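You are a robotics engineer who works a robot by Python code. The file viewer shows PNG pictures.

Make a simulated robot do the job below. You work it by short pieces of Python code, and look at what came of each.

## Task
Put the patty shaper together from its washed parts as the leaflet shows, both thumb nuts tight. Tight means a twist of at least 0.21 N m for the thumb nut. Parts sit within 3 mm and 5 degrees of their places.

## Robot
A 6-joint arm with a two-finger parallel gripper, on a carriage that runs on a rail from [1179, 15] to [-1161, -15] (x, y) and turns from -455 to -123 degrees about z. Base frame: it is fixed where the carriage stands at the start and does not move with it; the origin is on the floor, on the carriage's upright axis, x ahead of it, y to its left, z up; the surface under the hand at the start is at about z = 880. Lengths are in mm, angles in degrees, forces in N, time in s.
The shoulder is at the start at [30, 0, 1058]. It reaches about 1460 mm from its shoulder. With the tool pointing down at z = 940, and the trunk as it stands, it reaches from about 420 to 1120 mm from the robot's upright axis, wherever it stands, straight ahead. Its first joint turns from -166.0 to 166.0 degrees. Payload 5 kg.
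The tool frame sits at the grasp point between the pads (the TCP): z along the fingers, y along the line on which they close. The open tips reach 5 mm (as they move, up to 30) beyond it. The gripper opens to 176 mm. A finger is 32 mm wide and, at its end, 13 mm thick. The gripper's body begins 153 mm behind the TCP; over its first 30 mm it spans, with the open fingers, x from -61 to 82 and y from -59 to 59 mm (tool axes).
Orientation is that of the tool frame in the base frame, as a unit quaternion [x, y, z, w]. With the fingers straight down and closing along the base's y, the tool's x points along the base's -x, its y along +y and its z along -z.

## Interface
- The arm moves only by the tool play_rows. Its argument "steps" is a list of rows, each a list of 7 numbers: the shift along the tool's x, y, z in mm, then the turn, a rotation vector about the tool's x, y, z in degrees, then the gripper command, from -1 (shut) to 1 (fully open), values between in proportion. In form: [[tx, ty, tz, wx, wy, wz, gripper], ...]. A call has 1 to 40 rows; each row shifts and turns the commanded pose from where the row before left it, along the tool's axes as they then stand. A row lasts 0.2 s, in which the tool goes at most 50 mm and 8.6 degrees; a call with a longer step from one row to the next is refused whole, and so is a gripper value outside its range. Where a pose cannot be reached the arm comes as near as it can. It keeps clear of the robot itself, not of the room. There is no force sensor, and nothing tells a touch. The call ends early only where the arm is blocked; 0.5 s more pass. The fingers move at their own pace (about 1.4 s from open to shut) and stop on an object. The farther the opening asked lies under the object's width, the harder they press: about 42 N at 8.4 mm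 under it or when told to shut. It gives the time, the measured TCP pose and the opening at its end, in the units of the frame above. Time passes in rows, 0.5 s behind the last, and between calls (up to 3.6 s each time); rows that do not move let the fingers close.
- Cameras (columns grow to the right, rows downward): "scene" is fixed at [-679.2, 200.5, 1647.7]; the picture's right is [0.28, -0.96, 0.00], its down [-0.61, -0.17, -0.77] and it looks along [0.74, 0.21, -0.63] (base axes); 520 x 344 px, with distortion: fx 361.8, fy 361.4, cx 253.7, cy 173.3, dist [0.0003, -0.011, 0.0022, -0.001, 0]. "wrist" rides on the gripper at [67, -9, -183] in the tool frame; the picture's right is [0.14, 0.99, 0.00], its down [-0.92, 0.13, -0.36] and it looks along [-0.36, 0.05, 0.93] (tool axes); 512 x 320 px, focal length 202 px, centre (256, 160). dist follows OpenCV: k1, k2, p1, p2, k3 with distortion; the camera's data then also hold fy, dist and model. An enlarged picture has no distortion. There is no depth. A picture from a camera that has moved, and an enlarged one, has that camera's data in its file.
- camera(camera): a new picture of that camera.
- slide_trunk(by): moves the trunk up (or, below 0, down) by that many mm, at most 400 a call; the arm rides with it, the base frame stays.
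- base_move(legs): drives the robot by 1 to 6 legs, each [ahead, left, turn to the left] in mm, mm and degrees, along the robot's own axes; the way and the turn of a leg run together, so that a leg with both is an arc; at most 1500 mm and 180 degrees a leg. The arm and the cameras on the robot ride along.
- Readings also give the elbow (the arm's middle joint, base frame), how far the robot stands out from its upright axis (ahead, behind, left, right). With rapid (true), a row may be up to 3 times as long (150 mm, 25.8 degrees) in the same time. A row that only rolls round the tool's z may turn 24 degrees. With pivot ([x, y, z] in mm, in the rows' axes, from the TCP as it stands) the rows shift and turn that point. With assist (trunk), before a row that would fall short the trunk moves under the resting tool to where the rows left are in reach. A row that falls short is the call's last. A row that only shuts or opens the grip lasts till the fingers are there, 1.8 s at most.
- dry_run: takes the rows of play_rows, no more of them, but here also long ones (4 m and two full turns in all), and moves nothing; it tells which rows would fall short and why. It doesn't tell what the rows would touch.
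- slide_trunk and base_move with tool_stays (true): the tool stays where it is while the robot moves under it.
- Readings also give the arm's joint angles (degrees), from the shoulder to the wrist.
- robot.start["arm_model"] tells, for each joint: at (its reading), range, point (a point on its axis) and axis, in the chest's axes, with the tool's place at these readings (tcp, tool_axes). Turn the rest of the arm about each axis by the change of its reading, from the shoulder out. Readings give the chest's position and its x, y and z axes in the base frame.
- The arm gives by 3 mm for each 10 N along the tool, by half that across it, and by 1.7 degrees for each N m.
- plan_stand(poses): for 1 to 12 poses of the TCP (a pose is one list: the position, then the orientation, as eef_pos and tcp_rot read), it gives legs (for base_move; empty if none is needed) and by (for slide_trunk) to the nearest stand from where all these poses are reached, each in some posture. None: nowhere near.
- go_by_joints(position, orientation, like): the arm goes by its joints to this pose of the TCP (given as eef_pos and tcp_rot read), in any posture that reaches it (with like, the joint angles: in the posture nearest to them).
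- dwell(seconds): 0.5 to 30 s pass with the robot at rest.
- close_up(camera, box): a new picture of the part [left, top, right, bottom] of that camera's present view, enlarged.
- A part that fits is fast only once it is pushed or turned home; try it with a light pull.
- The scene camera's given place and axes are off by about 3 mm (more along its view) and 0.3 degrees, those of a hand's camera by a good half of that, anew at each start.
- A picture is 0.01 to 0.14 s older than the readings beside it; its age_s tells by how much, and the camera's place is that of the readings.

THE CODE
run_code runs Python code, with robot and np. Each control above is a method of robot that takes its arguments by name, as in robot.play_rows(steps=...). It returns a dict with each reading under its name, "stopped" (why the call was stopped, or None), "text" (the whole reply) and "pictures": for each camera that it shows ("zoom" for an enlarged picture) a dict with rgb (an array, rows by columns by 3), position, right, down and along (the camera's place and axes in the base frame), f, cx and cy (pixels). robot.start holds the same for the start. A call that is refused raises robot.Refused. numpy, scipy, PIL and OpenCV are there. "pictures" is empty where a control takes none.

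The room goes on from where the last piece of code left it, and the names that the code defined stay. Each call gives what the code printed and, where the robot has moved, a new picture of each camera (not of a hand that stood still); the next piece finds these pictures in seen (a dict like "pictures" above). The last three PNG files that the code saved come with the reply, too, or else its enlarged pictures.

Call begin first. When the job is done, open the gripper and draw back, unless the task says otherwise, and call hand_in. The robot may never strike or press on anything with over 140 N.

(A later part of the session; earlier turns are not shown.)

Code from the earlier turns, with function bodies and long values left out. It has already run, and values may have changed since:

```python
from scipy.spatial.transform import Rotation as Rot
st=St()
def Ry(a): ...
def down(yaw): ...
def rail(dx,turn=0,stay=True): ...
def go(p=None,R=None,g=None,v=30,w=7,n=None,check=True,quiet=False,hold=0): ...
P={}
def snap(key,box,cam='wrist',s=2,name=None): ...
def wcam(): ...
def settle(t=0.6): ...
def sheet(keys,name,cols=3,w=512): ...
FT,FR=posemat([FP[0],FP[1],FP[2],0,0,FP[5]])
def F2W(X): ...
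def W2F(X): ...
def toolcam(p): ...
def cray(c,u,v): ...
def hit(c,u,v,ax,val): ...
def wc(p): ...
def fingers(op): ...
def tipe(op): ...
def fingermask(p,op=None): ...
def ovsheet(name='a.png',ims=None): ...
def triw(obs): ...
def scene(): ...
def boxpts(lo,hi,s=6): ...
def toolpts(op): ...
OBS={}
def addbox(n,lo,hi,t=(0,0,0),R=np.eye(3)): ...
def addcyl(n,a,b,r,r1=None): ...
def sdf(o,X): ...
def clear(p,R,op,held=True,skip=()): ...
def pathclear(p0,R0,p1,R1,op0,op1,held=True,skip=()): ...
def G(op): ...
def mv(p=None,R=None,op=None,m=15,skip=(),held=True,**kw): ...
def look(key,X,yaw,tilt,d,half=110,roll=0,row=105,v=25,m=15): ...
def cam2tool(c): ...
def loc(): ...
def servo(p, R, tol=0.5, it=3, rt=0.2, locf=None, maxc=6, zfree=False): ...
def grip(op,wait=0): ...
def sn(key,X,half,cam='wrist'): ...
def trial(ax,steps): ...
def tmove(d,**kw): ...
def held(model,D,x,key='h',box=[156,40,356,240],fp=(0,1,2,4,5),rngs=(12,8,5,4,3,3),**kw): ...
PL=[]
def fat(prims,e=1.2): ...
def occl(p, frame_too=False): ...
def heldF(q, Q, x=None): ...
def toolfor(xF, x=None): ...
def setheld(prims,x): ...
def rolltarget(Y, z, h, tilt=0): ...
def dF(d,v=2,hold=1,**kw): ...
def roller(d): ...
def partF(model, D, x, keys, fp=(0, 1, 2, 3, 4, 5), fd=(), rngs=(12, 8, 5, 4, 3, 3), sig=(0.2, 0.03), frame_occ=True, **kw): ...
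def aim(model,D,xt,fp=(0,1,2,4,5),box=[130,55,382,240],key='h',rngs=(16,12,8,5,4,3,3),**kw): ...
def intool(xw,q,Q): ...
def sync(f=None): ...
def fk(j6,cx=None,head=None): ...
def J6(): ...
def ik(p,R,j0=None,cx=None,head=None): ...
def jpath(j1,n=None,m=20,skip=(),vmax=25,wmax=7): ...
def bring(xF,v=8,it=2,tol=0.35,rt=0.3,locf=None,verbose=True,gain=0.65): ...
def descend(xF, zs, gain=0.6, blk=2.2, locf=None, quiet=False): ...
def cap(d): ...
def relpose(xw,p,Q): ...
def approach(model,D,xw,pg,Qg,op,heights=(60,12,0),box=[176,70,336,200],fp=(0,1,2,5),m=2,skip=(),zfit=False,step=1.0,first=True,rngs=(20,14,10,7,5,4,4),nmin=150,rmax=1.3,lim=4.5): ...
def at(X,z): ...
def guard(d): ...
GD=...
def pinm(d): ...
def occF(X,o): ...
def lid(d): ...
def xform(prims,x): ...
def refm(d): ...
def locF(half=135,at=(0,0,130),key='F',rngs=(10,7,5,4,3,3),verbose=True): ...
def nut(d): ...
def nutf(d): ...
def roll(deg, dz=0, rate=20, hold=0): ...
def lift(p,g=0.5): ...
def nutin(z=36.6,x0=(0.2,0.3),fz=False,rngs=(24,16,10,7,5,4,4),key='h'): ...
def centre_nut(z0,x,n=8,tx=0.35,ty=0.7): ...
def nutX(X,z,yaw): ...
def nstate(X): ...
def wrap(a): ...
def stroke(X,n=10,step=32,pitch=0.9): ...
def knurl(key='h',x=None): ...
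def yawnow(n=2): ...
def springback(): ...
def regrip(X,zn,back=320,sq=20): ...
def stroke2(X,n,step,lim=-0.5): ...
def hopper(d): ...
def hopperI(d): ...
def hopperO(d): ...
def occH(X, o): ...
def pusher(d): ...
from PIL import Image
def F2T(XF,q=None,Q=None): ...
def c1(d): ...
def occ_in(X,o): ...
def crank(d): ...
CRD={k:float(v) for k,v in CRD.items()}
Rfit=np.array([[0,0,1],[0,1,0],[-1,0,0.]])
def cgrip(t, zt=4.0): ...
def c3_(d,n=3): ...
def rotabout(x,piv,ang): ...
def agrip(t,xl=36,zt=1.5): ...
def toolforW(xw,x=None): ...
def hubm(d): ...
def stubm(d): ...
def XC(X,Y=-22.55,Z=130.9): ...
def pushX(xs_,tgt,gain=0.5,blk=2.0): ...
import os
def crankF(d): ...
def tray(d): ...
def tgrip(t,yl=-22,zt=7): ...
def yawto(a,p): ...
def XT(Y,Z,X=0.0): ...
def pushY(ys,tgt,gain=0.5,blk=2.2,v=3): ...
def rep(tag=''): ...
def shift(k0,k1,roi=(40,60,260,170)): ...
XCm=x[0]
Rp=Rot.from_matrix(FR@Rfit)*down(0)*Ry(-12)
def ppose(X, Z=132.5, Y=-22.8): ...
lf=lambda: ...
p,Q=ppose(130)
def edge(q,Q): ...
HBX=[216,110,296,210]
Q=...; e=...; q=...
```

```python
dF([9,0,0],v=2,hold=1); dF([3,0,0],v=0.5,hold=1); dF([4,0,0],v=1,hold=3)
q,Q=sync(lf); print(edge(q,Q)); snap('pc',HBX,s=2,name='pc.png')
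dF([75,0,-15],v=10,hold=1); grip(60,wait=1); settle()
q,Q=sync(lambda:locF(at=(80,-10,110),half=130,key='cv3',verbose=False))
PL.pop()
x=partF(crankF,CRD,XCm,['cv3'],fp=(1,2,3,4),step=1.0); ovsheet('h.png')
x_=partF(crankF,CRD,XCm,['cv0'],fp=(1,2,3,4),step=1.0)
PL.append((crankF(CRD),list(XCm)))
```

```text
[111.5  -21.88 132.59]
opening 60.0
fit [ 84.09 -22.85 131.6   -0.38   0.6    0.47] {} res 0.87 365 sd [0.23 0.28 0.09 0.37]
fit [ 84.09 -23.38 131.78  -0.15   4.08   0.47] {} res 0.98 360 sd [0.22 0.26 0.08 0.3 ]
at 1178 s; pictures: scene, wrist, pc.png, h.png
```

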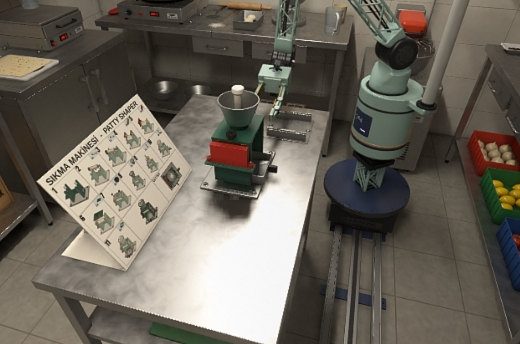

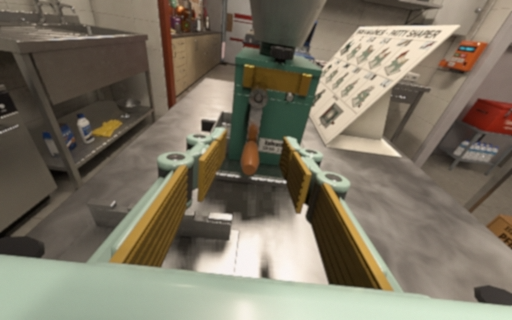

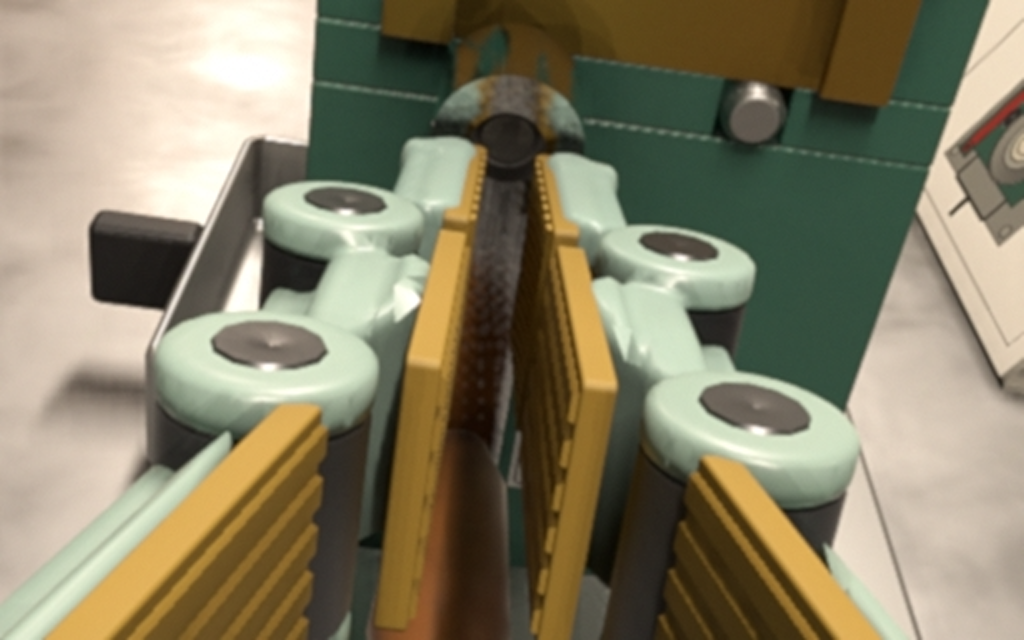

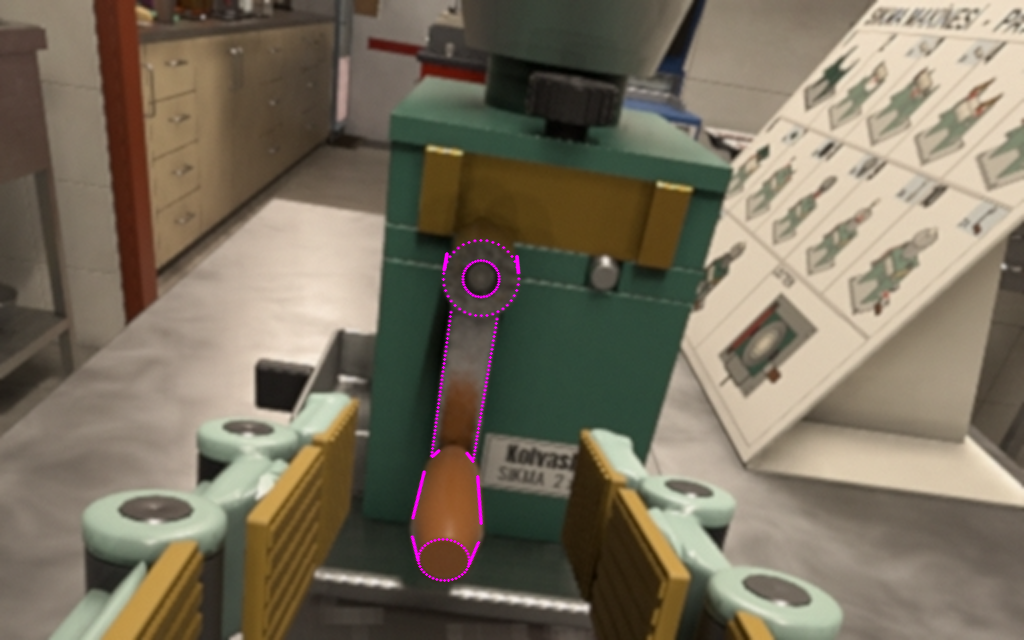

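```python
robot.dwell(seconds=15)
q,Q=sync(lambda:locF(at=(80,-10,110),half=130,key='cv4',verbose=False))
PL.pop(); x=partF(crankF,CRD,np.array([83.5,-22.6,131,0,0.5,0]),['cv4'],fp=(1,2,3,4),step=1.0); XCm=x[0]; PL.append((crankF(CRD),list(XCm)))
snap('hz0',[240,88,276,116],s=2,name='hz0.png')
def tipc(q,Q): return W2F(q+Q.apply([0,0.33,29.3]))
def tpose(X,Z=131,Y=-22.7): return F2W([X,Y,Z])-Rp.apply([0,0.33,29.3]),Rp
grip(50); p,Q=tpose(125); mv(p,Q,m=5,v=10,hold=2,quiet=True); q,Q=sync(lf); print(tipc(q,Q))
p,Q=tpose(97); print(c3_(clear(p,Q,50),4)); go(p,Q,v=4,hold=2,quiet=True); q,Q=sync(lf); e=tipc(q,Q); print(e)
dF([0,0.7*(-22.7-e[1]),0],hold=2); q,Q=sync(lf); print(tipc(q,Q))
snap('hz1',[226,115,286,175],s=2,name='hz1.png')
```

```text
fit [ 83.5  -22.61 131.4   -0.28   0.57   0.  ] {} res 0.85 368 sd [0.22 0.26 0.09 0.31]
opening 50.0
[125.23 -22.39 132.21]
[('capB', 10.8), ('crankHub', 11.1), ('frame109', 14.7), ('crankArm', 15.2)]
[ 97.05 -22.98 129.96]
[ 97.03 -23.1  129.98]
at 1198 s; pictures: scene, wrist, hz0.png, hz1.png
```

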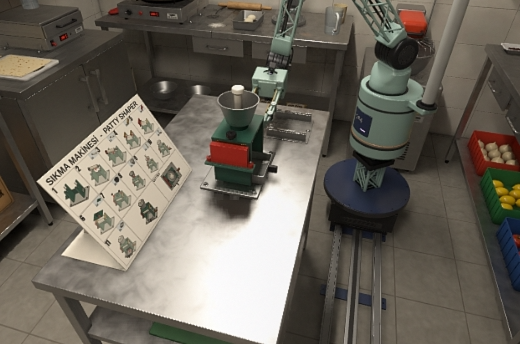

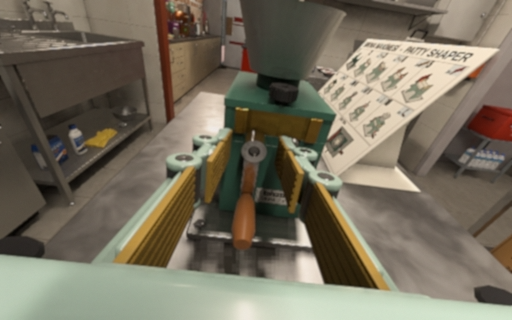

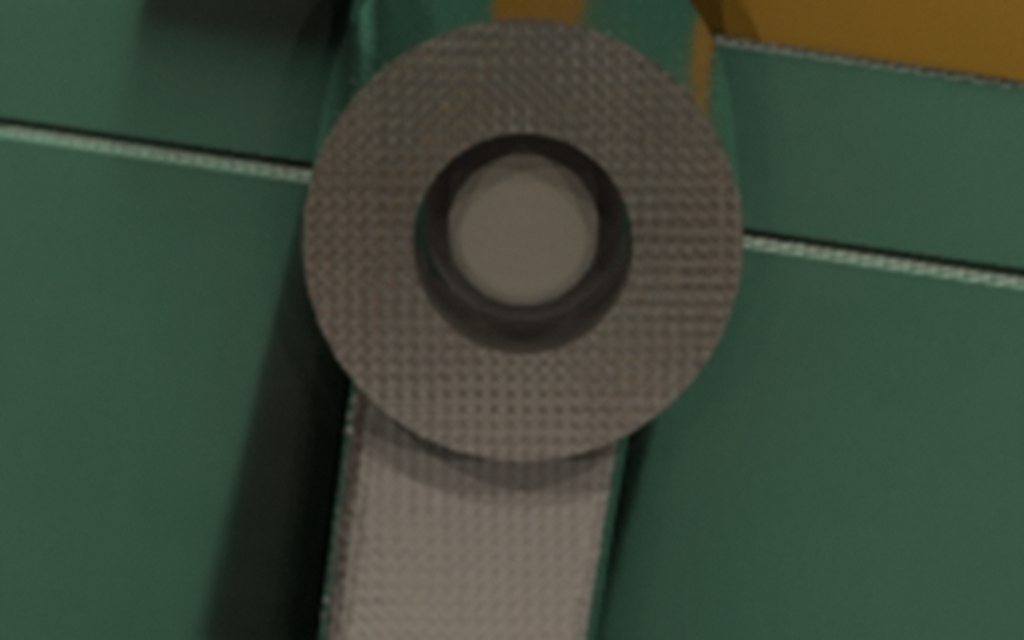

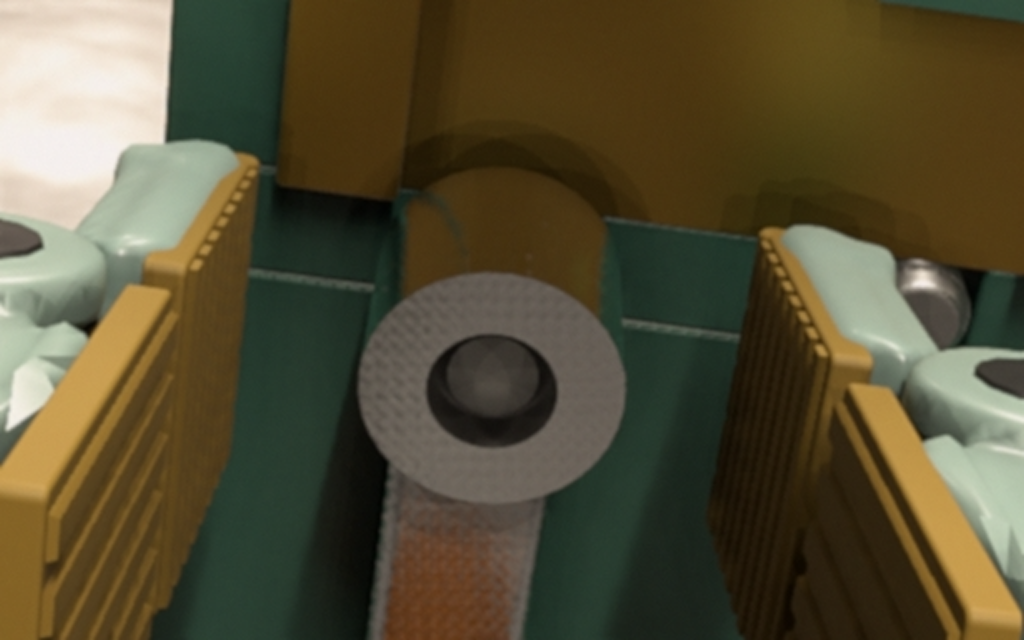

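```python
grip(34); grip(28); grip(14,wait=2)
HZ=[236,130,272,166]
q,Q=sync(lf); e0=tipc(q,Q); print('start',e0); snap('g0',HZ,s=2,name='g0.png'); ks=['g0']
for i in range(5):
    dF([1.0,0,0],v=1,hold=2); q,Q=lf(); e=tipc(q,Q); print('cmd',i+1,'moved',e-e0); snap('g%d'%(i+1),HZ,s=2,name='g1.png'); ks.append('g%d'%(i+1))
    if e[0]-e0[0]>1.6: break
sheet(ks,'z.png',cols=3,w=512)
```

```text
opening 34.0
opening 28.3
opening 26.0
start [ 96.91 -23.08 130.04]
cmd 1 moved [-0.03  0.   -0.01]
cmd 2 moved [ 0.99 -0.38  0.08]
cmd 3 moved [ 1.34 -0.41  0.04]
cmd 4 moved [ 1.65 -0.33  0.04]
at 1205 s; pictures: scene, wrist, g0.png, g1.png, z.png
```

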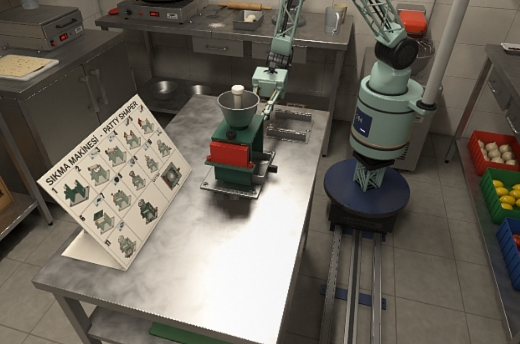

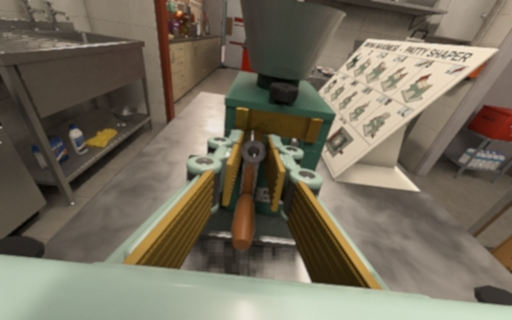

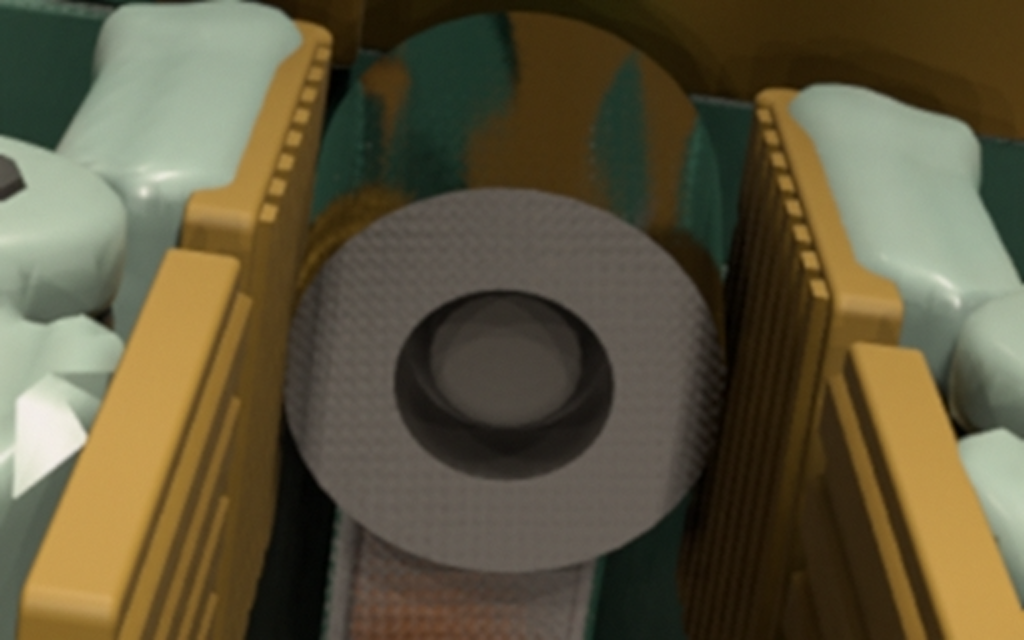

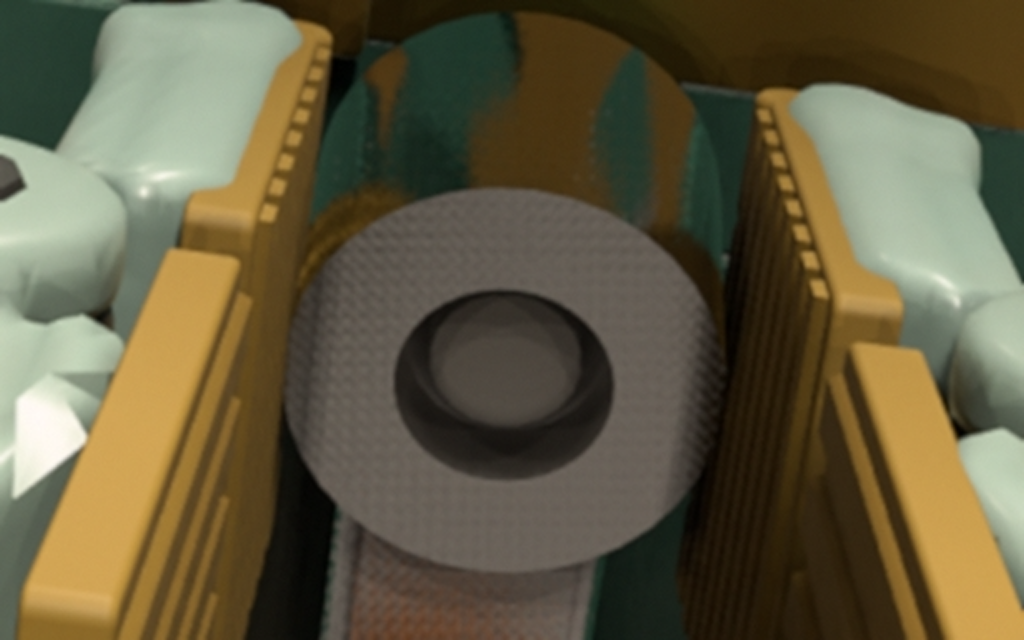

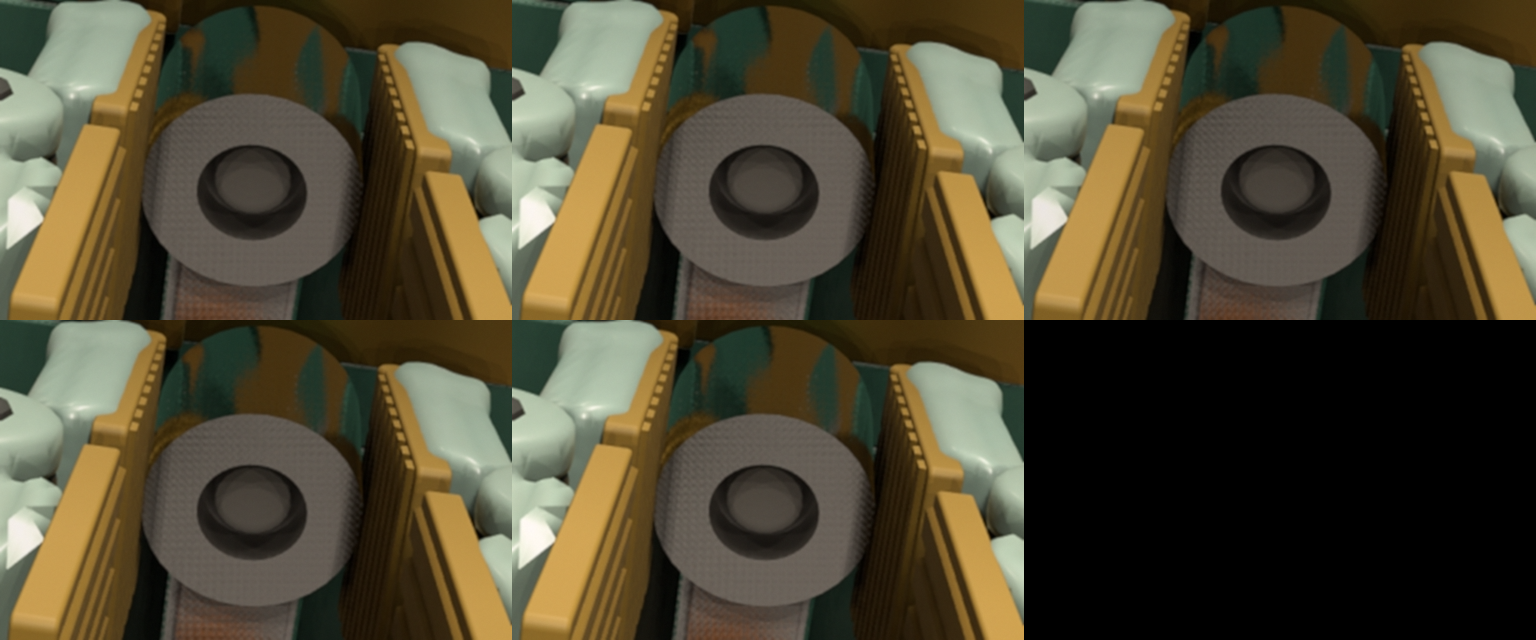

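```python
ks=['g0']
for i in (5,6):
    dF([1.0,0,0],v=1,hold=4); q,Q=lf(); e=tipc(q,Q); print('cmd',i,'moved',e-e0, st.p); snap('g%d'%i,HZ,s=2,name='g1.png'); ks.append('g%d'%i)
    if e[0]-e0[0]>2.6: break
sheet(ks,'z.png',cols=3,w=512)
```

```text
cmd 5 moved [ 4.66  0.43 -0.47] [ 363.8  490.9 1019.2]
at 1206 s; pictures: scene, wrist, g1.png, z.png
```

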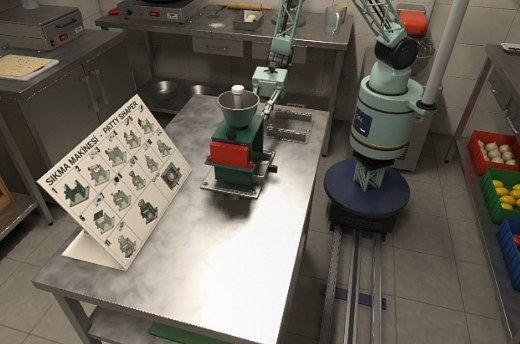

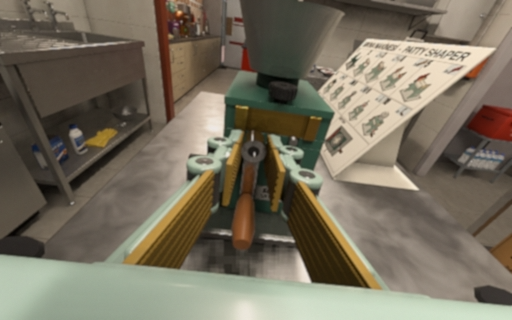

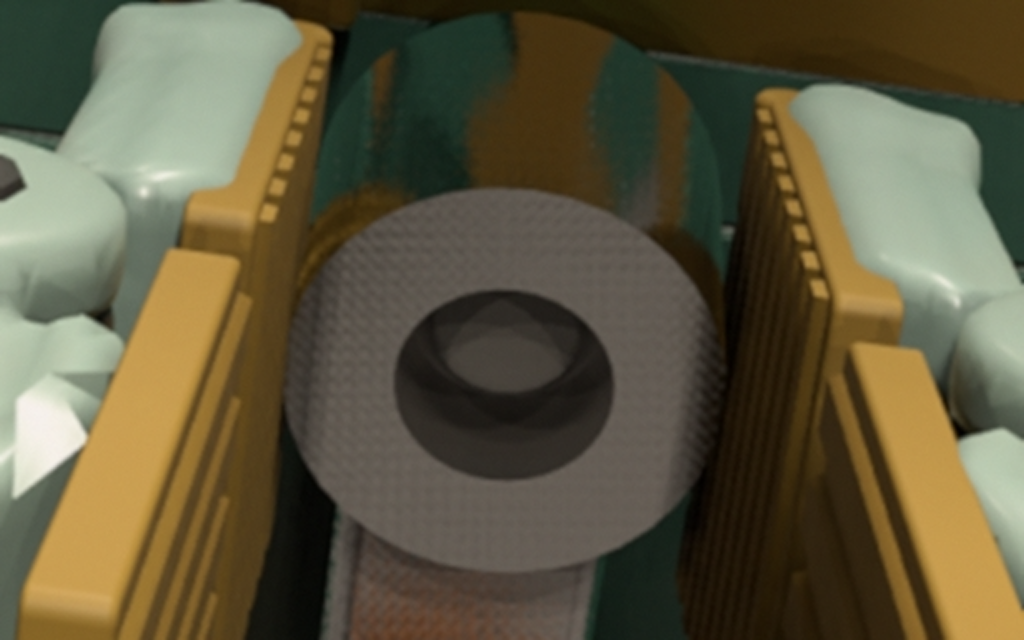

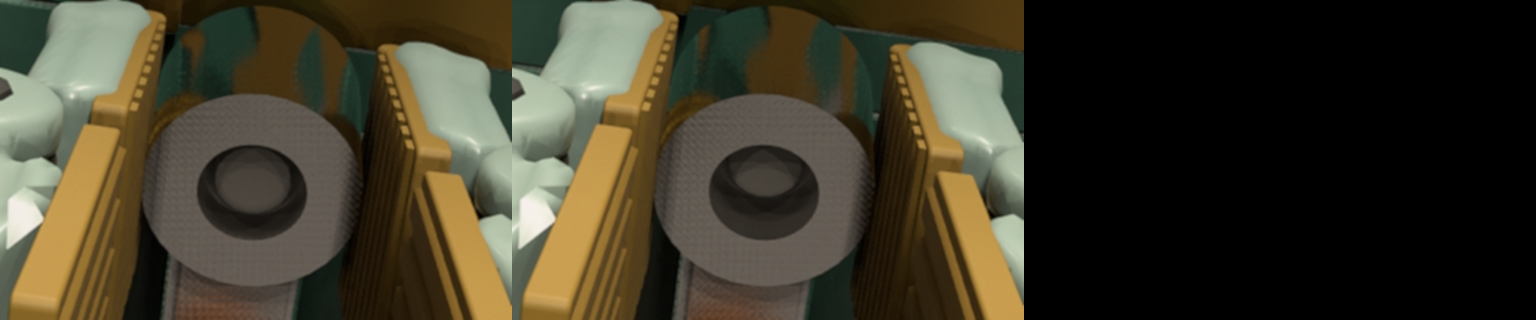

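```python
c=5
for d in (-2,-1.5,-1.5,-1,-1,-1,-1,-1,-1,-1.5,-1.5):
    dF([d,0,0],v=1,hold=2); c+=d; q,Q=lf(); e=tipc(q,Q); print('cmd',c,'moved',e-e0,'lag',round((e-e0)[0]-c,1))
snap('g7',HZ,s=2,name='g1.png'); sheet(['g0','g7'],'z.png',cols=2,w=640)
```

```text
cmd 3 moved [ 3.48  0.21 -0.47] lag 0.5
cmd 1.5 moved [ 1.28 -0.22 -0.43] lag -0.2
cmd 0.0 moved [ 0.    0.18 -0.49] lag 0.0
cmd -1.0 moved [-0.05  0.19 -0.5 ] lag 1.0
cmd -2.0 moved [ 0.01 -0.05 -0.  ] lag 2.0
cmd -3.0 moved [ 0.01  0.28 -0.09] lag 3.0
cmd -4.0 moved [ 0.05  0.22 -0.05] lag 4.1
cmd -5.0 moved [ 0.08  0.31 -0.01] lag 5.1
cmd -6.0 moved [-0.03 -0.11 -0.04] lag 6.0
cmd -7.5 moved [-0.02 -0.09 -0.06] lag 7.5
cmd -9.0 moved [-1.44 -0.    0.03] lag 7.6
at 1216 s; pictures: scene, wrist, g1.png, z.png
```

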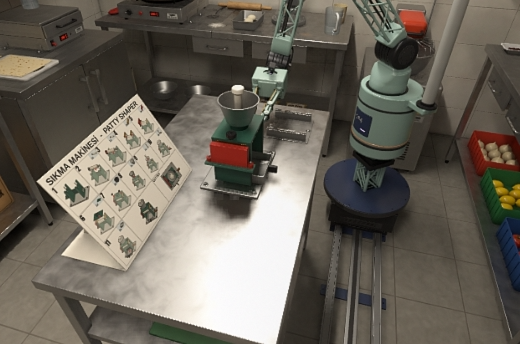

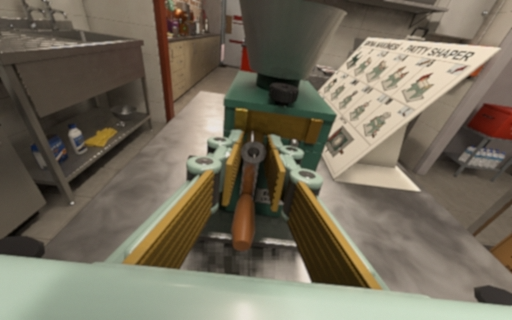

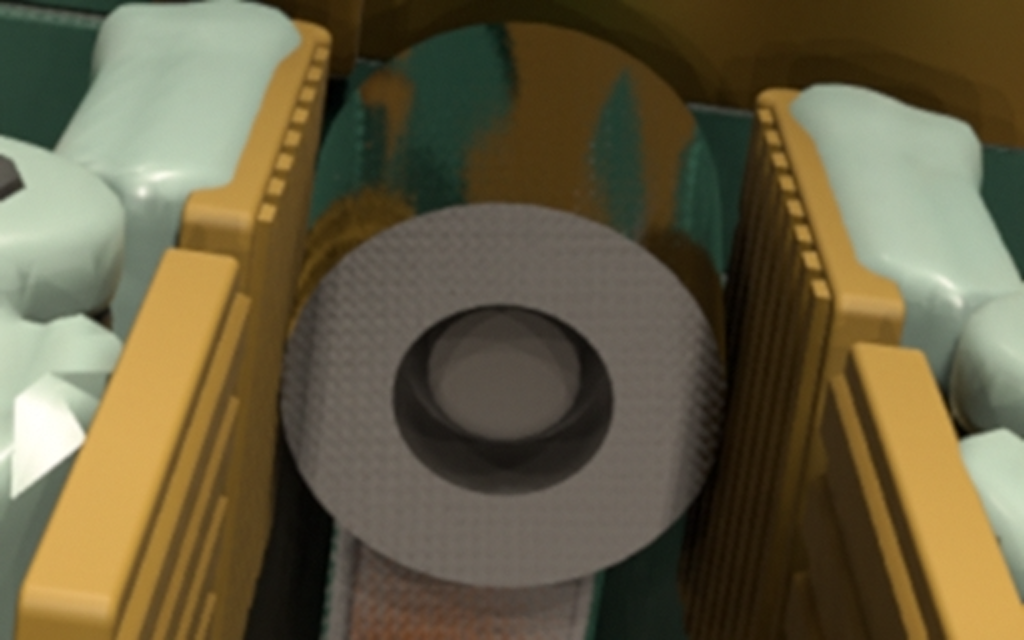

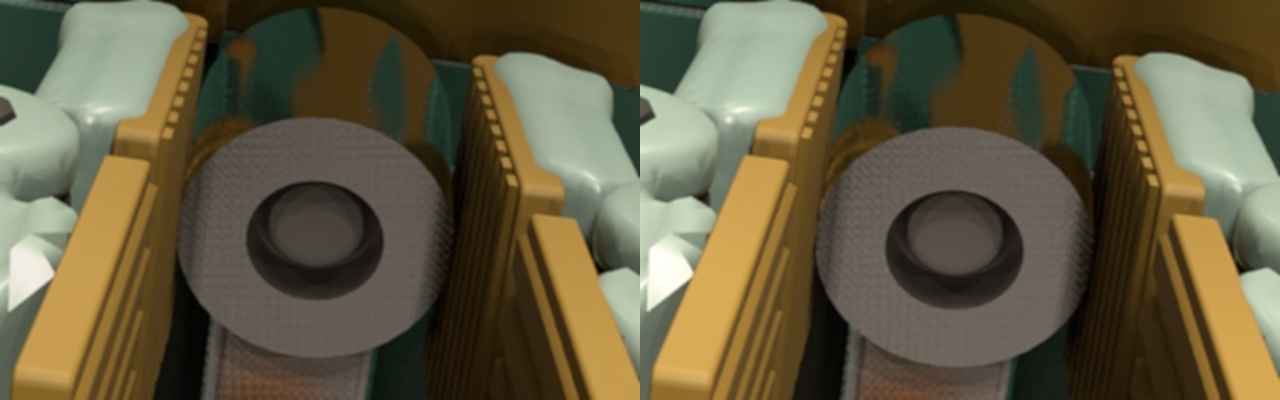

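```python
dF([6.8,0,0],v=1.5,hold=3); q,Q=lf(); print('relaxed',tipc(q,Q)-e0)
grip(22); grip(30); grip(52,wait=1)
dF([14,0,1],v=3); dF([78,0,-15],v=10,hold=2)
q,Q=sync(lambda:locF(at=(80,-10,110),half=130,key='cv5',verbose=False))
PL.pop(); x=partF(crankF,CRD,np.array([83.5,-22.6,131,0,0.5,0]),['cv5'],fp=(1,2,3,4),step=1.0); XCm=x[0]; PL.append((crankF(CRD),list(XCm))); ovsheet('h.png')
```

```text
relaxed [-1.43 -0.07 -0.11]
opening 26.0
opening 29.7
opening 51.3
fit [ 83.5  -23.15 131.37  -0.01   3.41   0.  ] {} res 1.23 339 sd [0.22 0.29 0.1  0.43]
at 1224 s; pictures: scene, wrist, h.png
```

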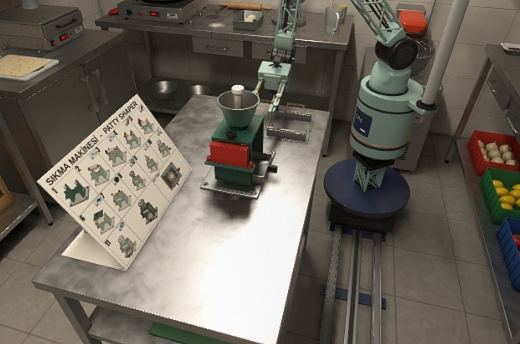

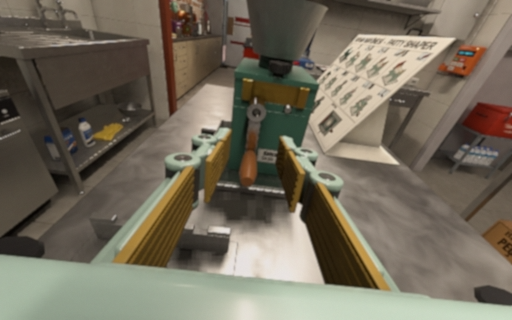

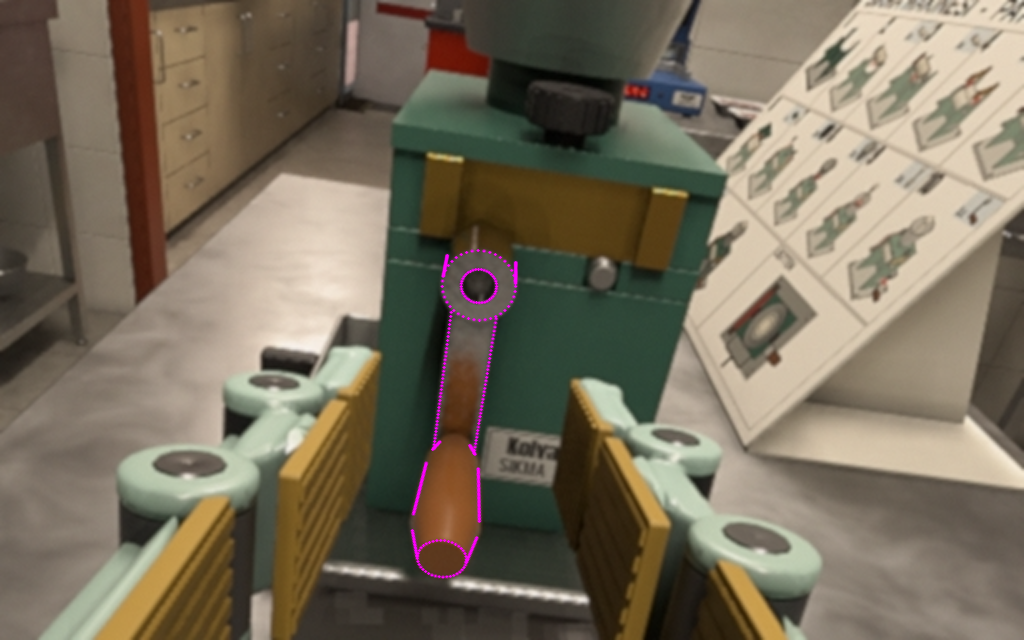

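```python
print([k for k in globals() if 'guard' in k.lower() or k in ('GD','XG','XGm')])
print(GD if 'GD' in globals() else None, globals().get('XG'), globals().get('XGm'))
for pr in guard(GD): print(pr)
print(OBS['guardP'][1:3],OBS['guardL'][1:3],OBS['lidP'][1:3],OBS['hopperP'],OBS['nutA'])
for n in (21,22,23,24,25,26,27,28):
    pass
ims=[Image.open('/workdir/runs/start0/pics/%03d_zoom.png'%n).convert('RGB').resize((384,240)) for n in (21,22,23,24,25,26,27,28)]
W_=Image.new('RGB',(1536,480)); [W_.paste(im,((i%4)*384,(i//4)*240)) for i,im in enumerate(ims)]; W_.save('z.png')
```

```text
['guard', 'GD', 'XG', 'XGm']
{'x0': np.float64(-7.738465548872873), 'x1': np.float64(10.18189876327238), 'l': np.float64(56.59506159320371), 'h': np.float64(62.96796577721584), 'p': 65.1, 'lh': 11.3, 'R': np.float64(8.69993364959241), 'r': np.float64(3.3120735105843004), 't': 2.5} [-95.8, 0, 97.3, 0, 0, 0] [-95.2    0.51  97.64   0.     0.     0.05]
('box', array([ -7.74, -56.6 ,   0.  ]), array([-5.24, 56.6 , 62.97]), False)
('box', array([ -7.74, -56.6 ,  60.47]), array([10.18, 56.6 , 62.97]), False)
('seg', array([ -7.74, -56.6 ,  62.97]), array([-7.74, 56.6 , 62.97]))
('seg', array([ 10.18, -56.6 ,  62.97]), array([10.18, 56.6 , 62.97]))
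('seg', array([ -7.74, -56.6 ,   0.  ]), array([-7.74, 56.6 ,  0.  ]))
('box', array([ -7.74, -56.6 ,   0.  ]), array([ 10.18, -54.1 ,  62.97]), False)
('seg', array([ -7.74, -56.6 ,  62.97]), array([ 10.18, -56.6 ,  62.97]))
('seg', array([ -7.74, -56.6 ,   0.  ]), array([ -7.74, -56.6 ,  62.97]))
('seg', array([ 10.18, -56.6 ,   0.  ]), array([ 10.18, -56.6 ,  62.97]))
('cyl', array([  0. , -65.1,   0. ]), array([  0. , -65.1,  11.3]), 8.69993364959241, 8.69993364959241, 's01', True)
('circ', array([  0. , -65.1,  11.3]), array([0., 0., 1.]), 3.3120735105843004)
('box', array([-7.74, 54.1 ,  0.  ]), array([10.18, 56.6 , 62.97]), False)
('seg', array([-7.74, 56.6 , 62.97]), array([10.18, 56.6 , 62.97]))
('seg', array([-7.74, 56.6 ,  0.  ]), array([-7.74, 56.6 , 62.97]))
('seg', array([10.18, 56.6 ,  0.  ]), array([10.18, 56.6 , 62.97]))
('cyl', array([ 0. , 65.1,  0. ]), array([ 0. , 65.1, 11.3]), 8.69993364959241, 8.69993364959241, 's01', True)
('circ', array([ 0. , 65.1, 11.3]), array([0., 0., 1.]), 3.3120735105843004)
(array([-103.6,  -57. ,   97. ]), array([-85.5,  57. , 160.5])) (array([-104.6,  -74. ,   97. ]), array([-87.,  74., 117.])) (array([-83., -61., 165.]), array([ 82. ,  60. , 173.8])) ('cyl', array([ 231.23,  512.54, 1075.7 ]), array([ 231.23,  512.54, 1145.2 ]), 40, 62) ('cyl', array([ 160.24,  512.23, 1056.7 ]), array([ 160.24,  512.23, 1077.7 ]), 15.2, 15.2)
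at 1224 s; pictures: z.png
```

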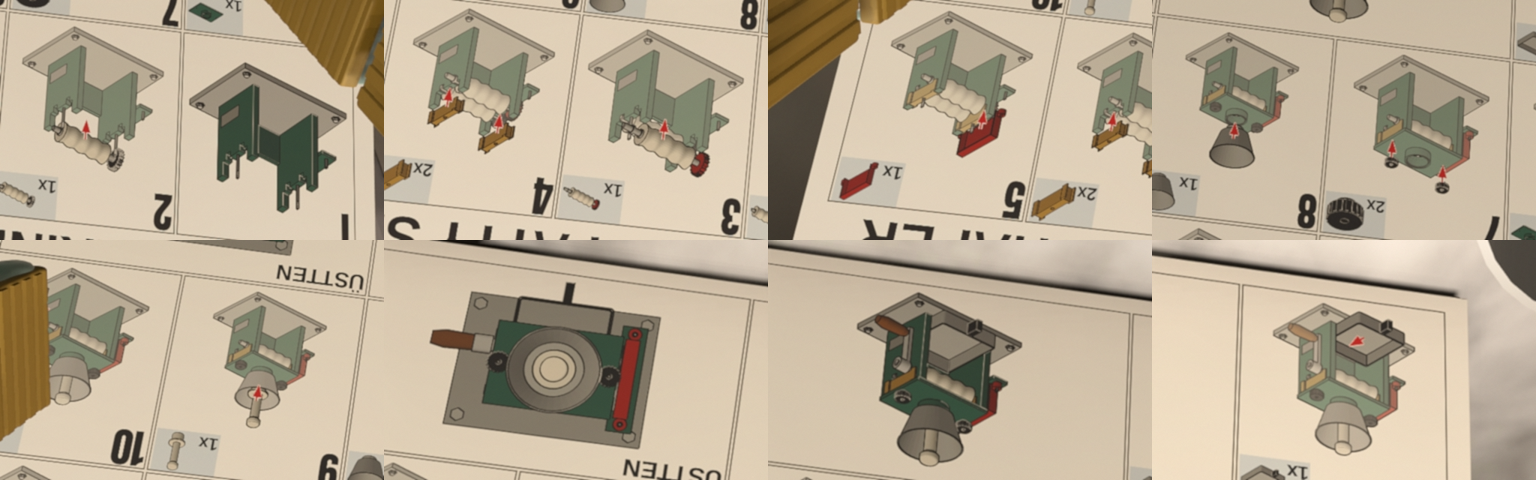

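```python
mv(st.cp+[30,0,90],st.cR,m=10,quiet=True)
mv([480,520,1200],down(150),m=20,v=18,w=6,quiet=True)
mv([440,480,1300],down(90),m=20,v=20,w=6,quiet=True)
rail(-360); settle(); sync()
mv([200,420,1300],down(45),op=140,m=20,v=22,w=6,quiet=True)
Rg=Rot.from_matrix(FR)*down(0)*Ry(-10)
def gpose(Z,X=-104.5,op=113): return F2W([X,0.5,Z])-Rg.apply([0,0.33,tipe(op)]),Rg
p,Q=gpose(140); print(c3_(clear(p,Q,135),5),c3_(clear(p,Q,113),5),ik(p,Q)[0])
ax=Rg.apply([0,0,-1])
mv(p+ax*160+[-10,0,0],Q,m=15,v=20,quiet=True)
mv(p+ax*70,Q,m=10,v=15,hold=2)
lfg=lambda:locF(at=(-70,0,130),half=130,verbose=False)
q,Q=sync(lfg); print(W2F(q),st.res); ovsheet('h.png')
```

```text
[('guardP', 10.3), ('lidP', 11.5), ('frame52', 13.6), ('frame55', 13.8), ('frame51', 17.5)] [('guardP', -0.7), ('lidP', 9.6), ('frame55', 10.2), ('frame52', 10.2), ('rollRg', 10.5)] [-14.   30.2  93.4  -6.9  64.4 144.9]
t 1248.6 p [ 112.8  511.5 1114.4] err [ 1.23 -0.25 -0.45] rerr [0.05, -0.33, 0.05] open 139.6 J [-14.6, 28.5, 0.0, 87.6, -6.6, 72.2, 144.6] stop None
[-119.67   -0.31  230.99] (0.41563456537031823, 486)
at 1249 s; pictures: scene, wrist, h.png
```

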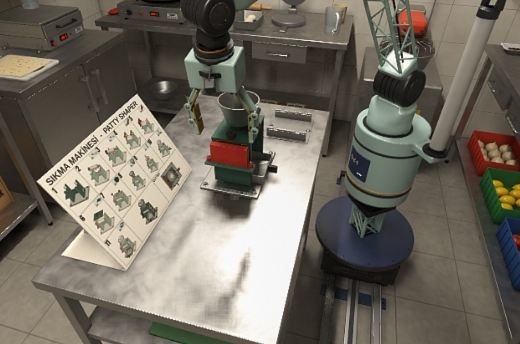

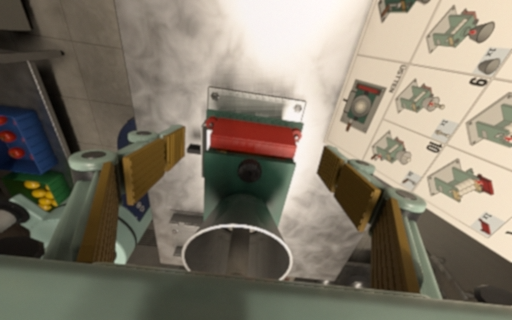

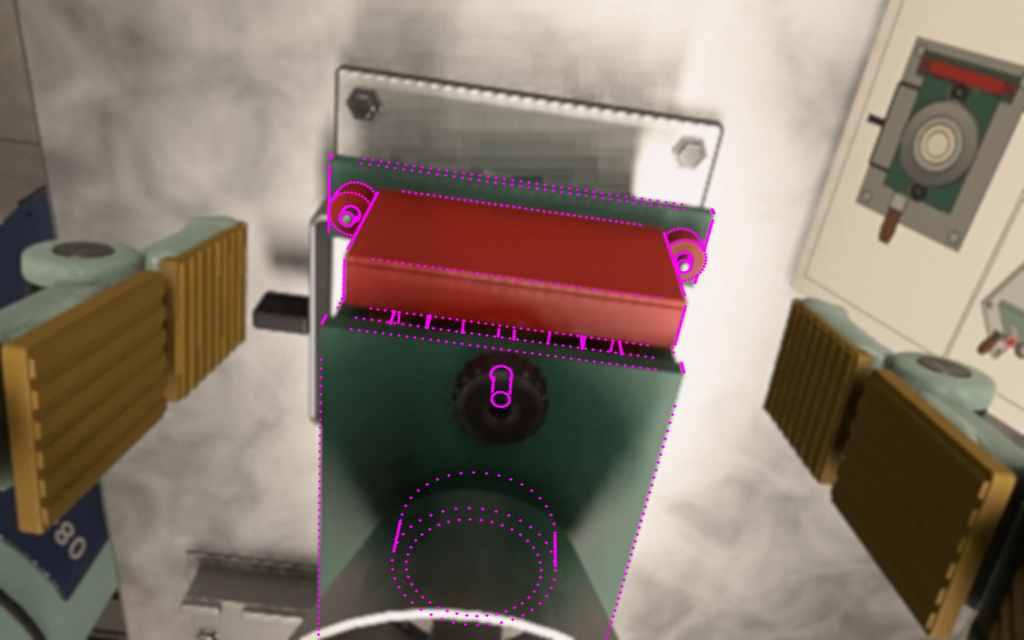

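```python
p,Q=gpose(140); go(p+ax*20,Q,v=10,hold=2,quiet=True); q,Q1=sync(lfg)
go(p,Q,v=5,hold=2,quiet=True); q,Q1=sync(lfg); print(FR.T@(q-p))
dF(-0.7*(FR.T@(q-p)),hold=2); q,Q1=sync(lfg); print(FR.T@(q-p))
grip(124); grip(116); grip(100,wait=2)
SB=[226,150,258,176]
def gtest(n=3):
    q0,_=sync(lfg); snap('ga',SB,cam='scene',s=2,name='g1.png'); ks=['ga']
    for i in range(n):
        dF([0,0,1.0],v=1,hold=3); q,_=lfg(); print('cmd',i+1,'hand rose',FR.T@(q-q0)); snap('gb%d'%i,SB,cam='scene',s=2,name='g1.png'); ks.append('gb%d'%i)
        if (q-q0)[2]>1.6: break
    return ks,i+1,q0
ks,n,q0=gtest(); sheet([ks[0],ks[-1]],'z.png',cols=2,w=760)
```

```text
[-0.24  0.32 -1.17]
[ 0.03 -0.71  0.06]
opening 123.5
opening 115.7
opening 114.3
cmd 1 hand rose [-0.32 -0.02  0.76]
cmd 2 hand rose [-0.82 -0.04  1.6 ]
cmd 3 hand rose [0.23 0.05 3.44]
at 1258 s; pictures: scene, wrist, g1.png, z.png
```

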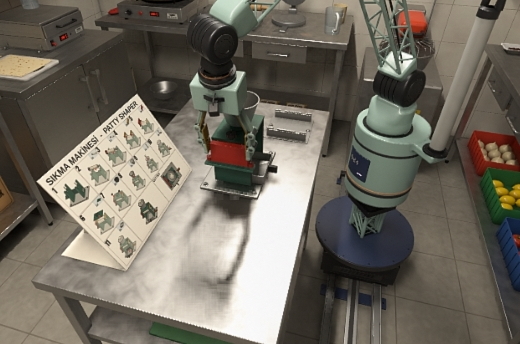

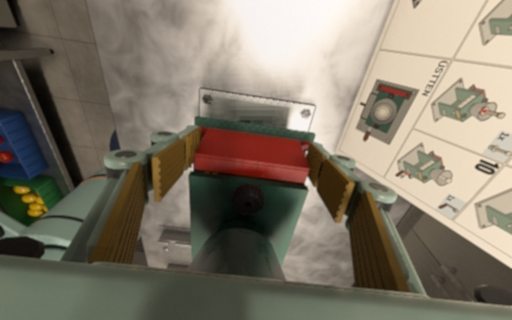

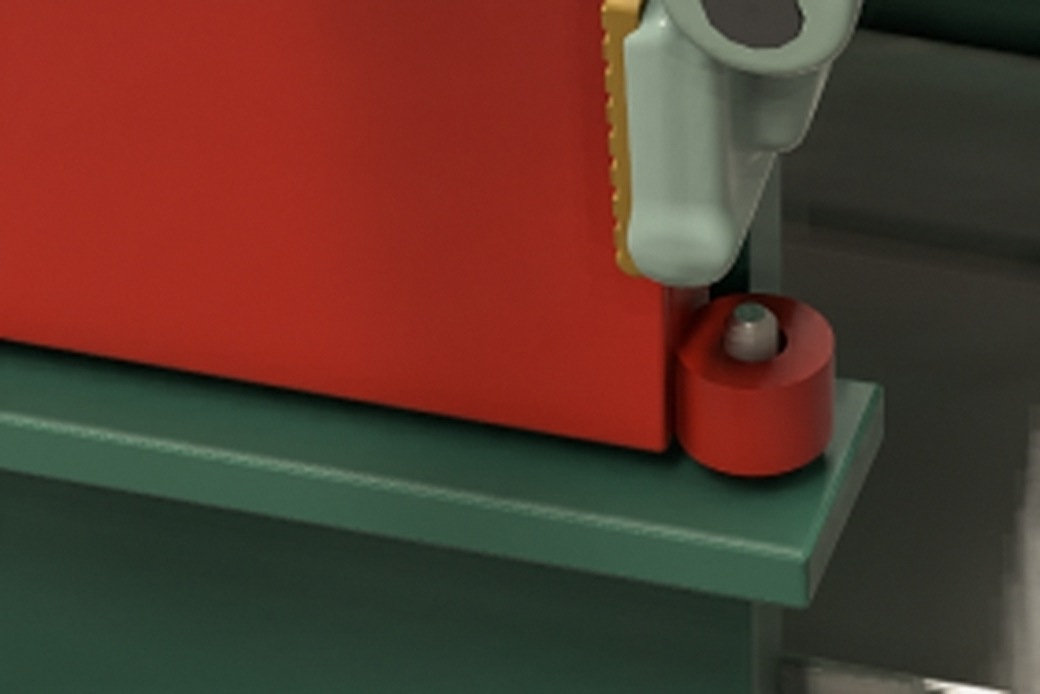

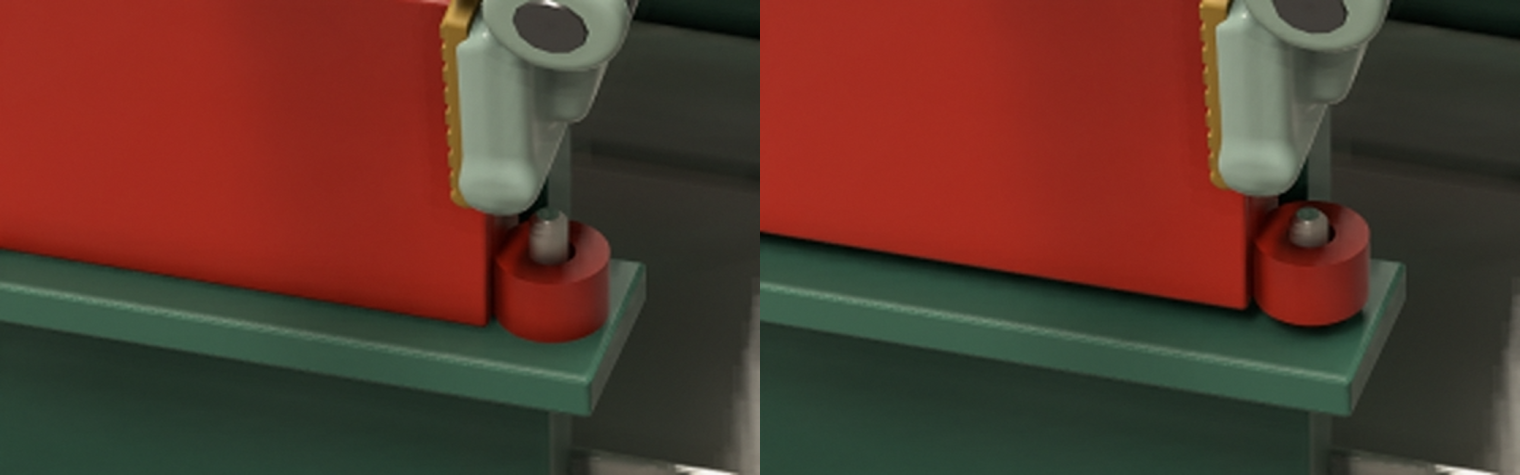

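```python
dF([0,0,-4.5],v=2,hold=2); q,_=lfg(); print(FR.T@(q-q0))
grip(120); grip(136,wait=1)
go(st.cp+ax*42,v=8,hold=1,quiet=True); grip(70,wait=1); settle(); q,Q=sync(lfg)
def gedge(q,Q): return W2F(q+Q.apply([-16,0.33,tipe(70)]))
print(gedge(q,Q), W2F(q+Q.apply([16,0.33,tipe(70)])), W2F(q+Q.apply([0,0.33,tipe(70)]))); ovsheet('h.png')
```

```text
[-0.1  -0.03 -0.05]
opening 120.0
opening 136.1
opening 70.2
[-96.06  -0.07 176.76] [-127.55   -0.05  171.08] [-111.81   -0.06  173.92]
at 1264 s; pictures: scene, wrist, h.png
```

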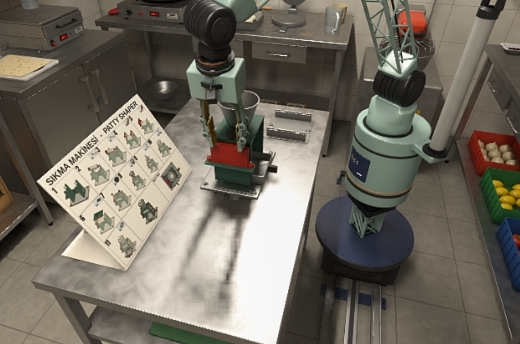

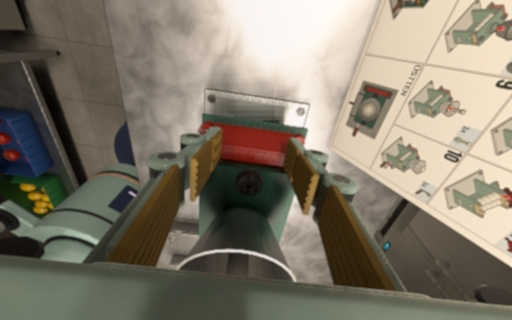

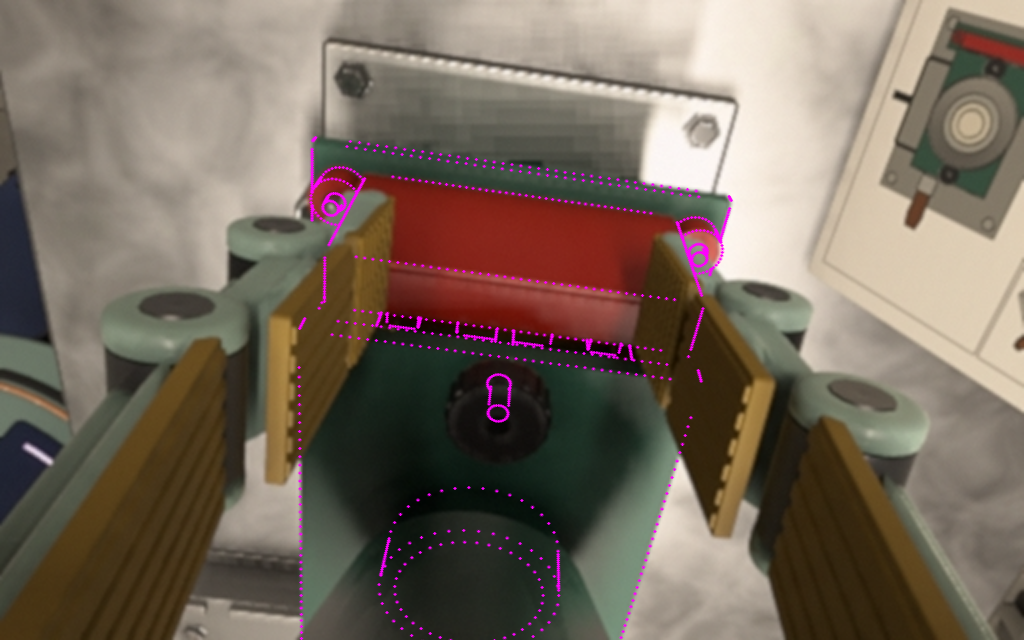

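```python
Rg2=Rot.from_matrix(FR)*down(0)*Ry(-2)
p=F2W([-90.5,0.5,168])-Rg2.apply([-16,0.33,tipe(70)]); print(c3_(clear(p,Rg2,70),5))
go(p+[-3,0,5],Rg2,v=5,w=3,hold=2,quiet=True); sync(lfg); go(p,Rg2,v=3,hold=2,quiet=True); q,Q=sync(lfg); e=gedge(q,Q); print(e)
def press(edgef,dirF,lf_,lagmax,step=2.0,nmax=14):
    dirF=np.array(dirF,float); tot=0
    for i in range(nmax):
        dF(dirF*step,v=2,hold=1); tot+=step; q,Q=lf_(); e=edgef(q,Q); ec=edgef(st.cp,st.cR); lag=(ec-e)@dirF; print('edge',e,'lag',round(lag,1))
        if lag>lagmax: break
    settle(1.0); return lag
lag=press(gedge,[0,0,-1],lfg,10.5)
snap('ga',SB,cam='scene',s=2,name='g1.png')
dF([0,0,lag-2],v=2); dF([0,0,4],v=1,hold=1); dF([-3,0,16],v=5,hold=1); q,Q=sync(lfg); print(gedge(q,Q))
```

```text
[('guardP', 7.1), ('lidP', 7.5), ('capA', 8.5), ('frame52', 12.1), ('frame55', 12.1)]
[-90.41   0.63 167.98]
edge [-90.55   0.81 165.61] lag -0.4
edge [-91.45   0.51 164.74] lag 0.8
edge [-91.54   0.36 163.53] lag 1.5
edge [-92.62   0.38 163.29] lag 3.3
edge [-92.56   0.47 163.2 ] lag 5.2
edge [-91.65   0.55 163.22] lag 7.2
edge [-91.71   0.62 163.18] lag 9.2
edge [-91.84   0.65 163.08] lag 11.1
[-93.16   1.63 182.4 ]
at 1275 s; pictures: scene, wrist, g1.png
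```

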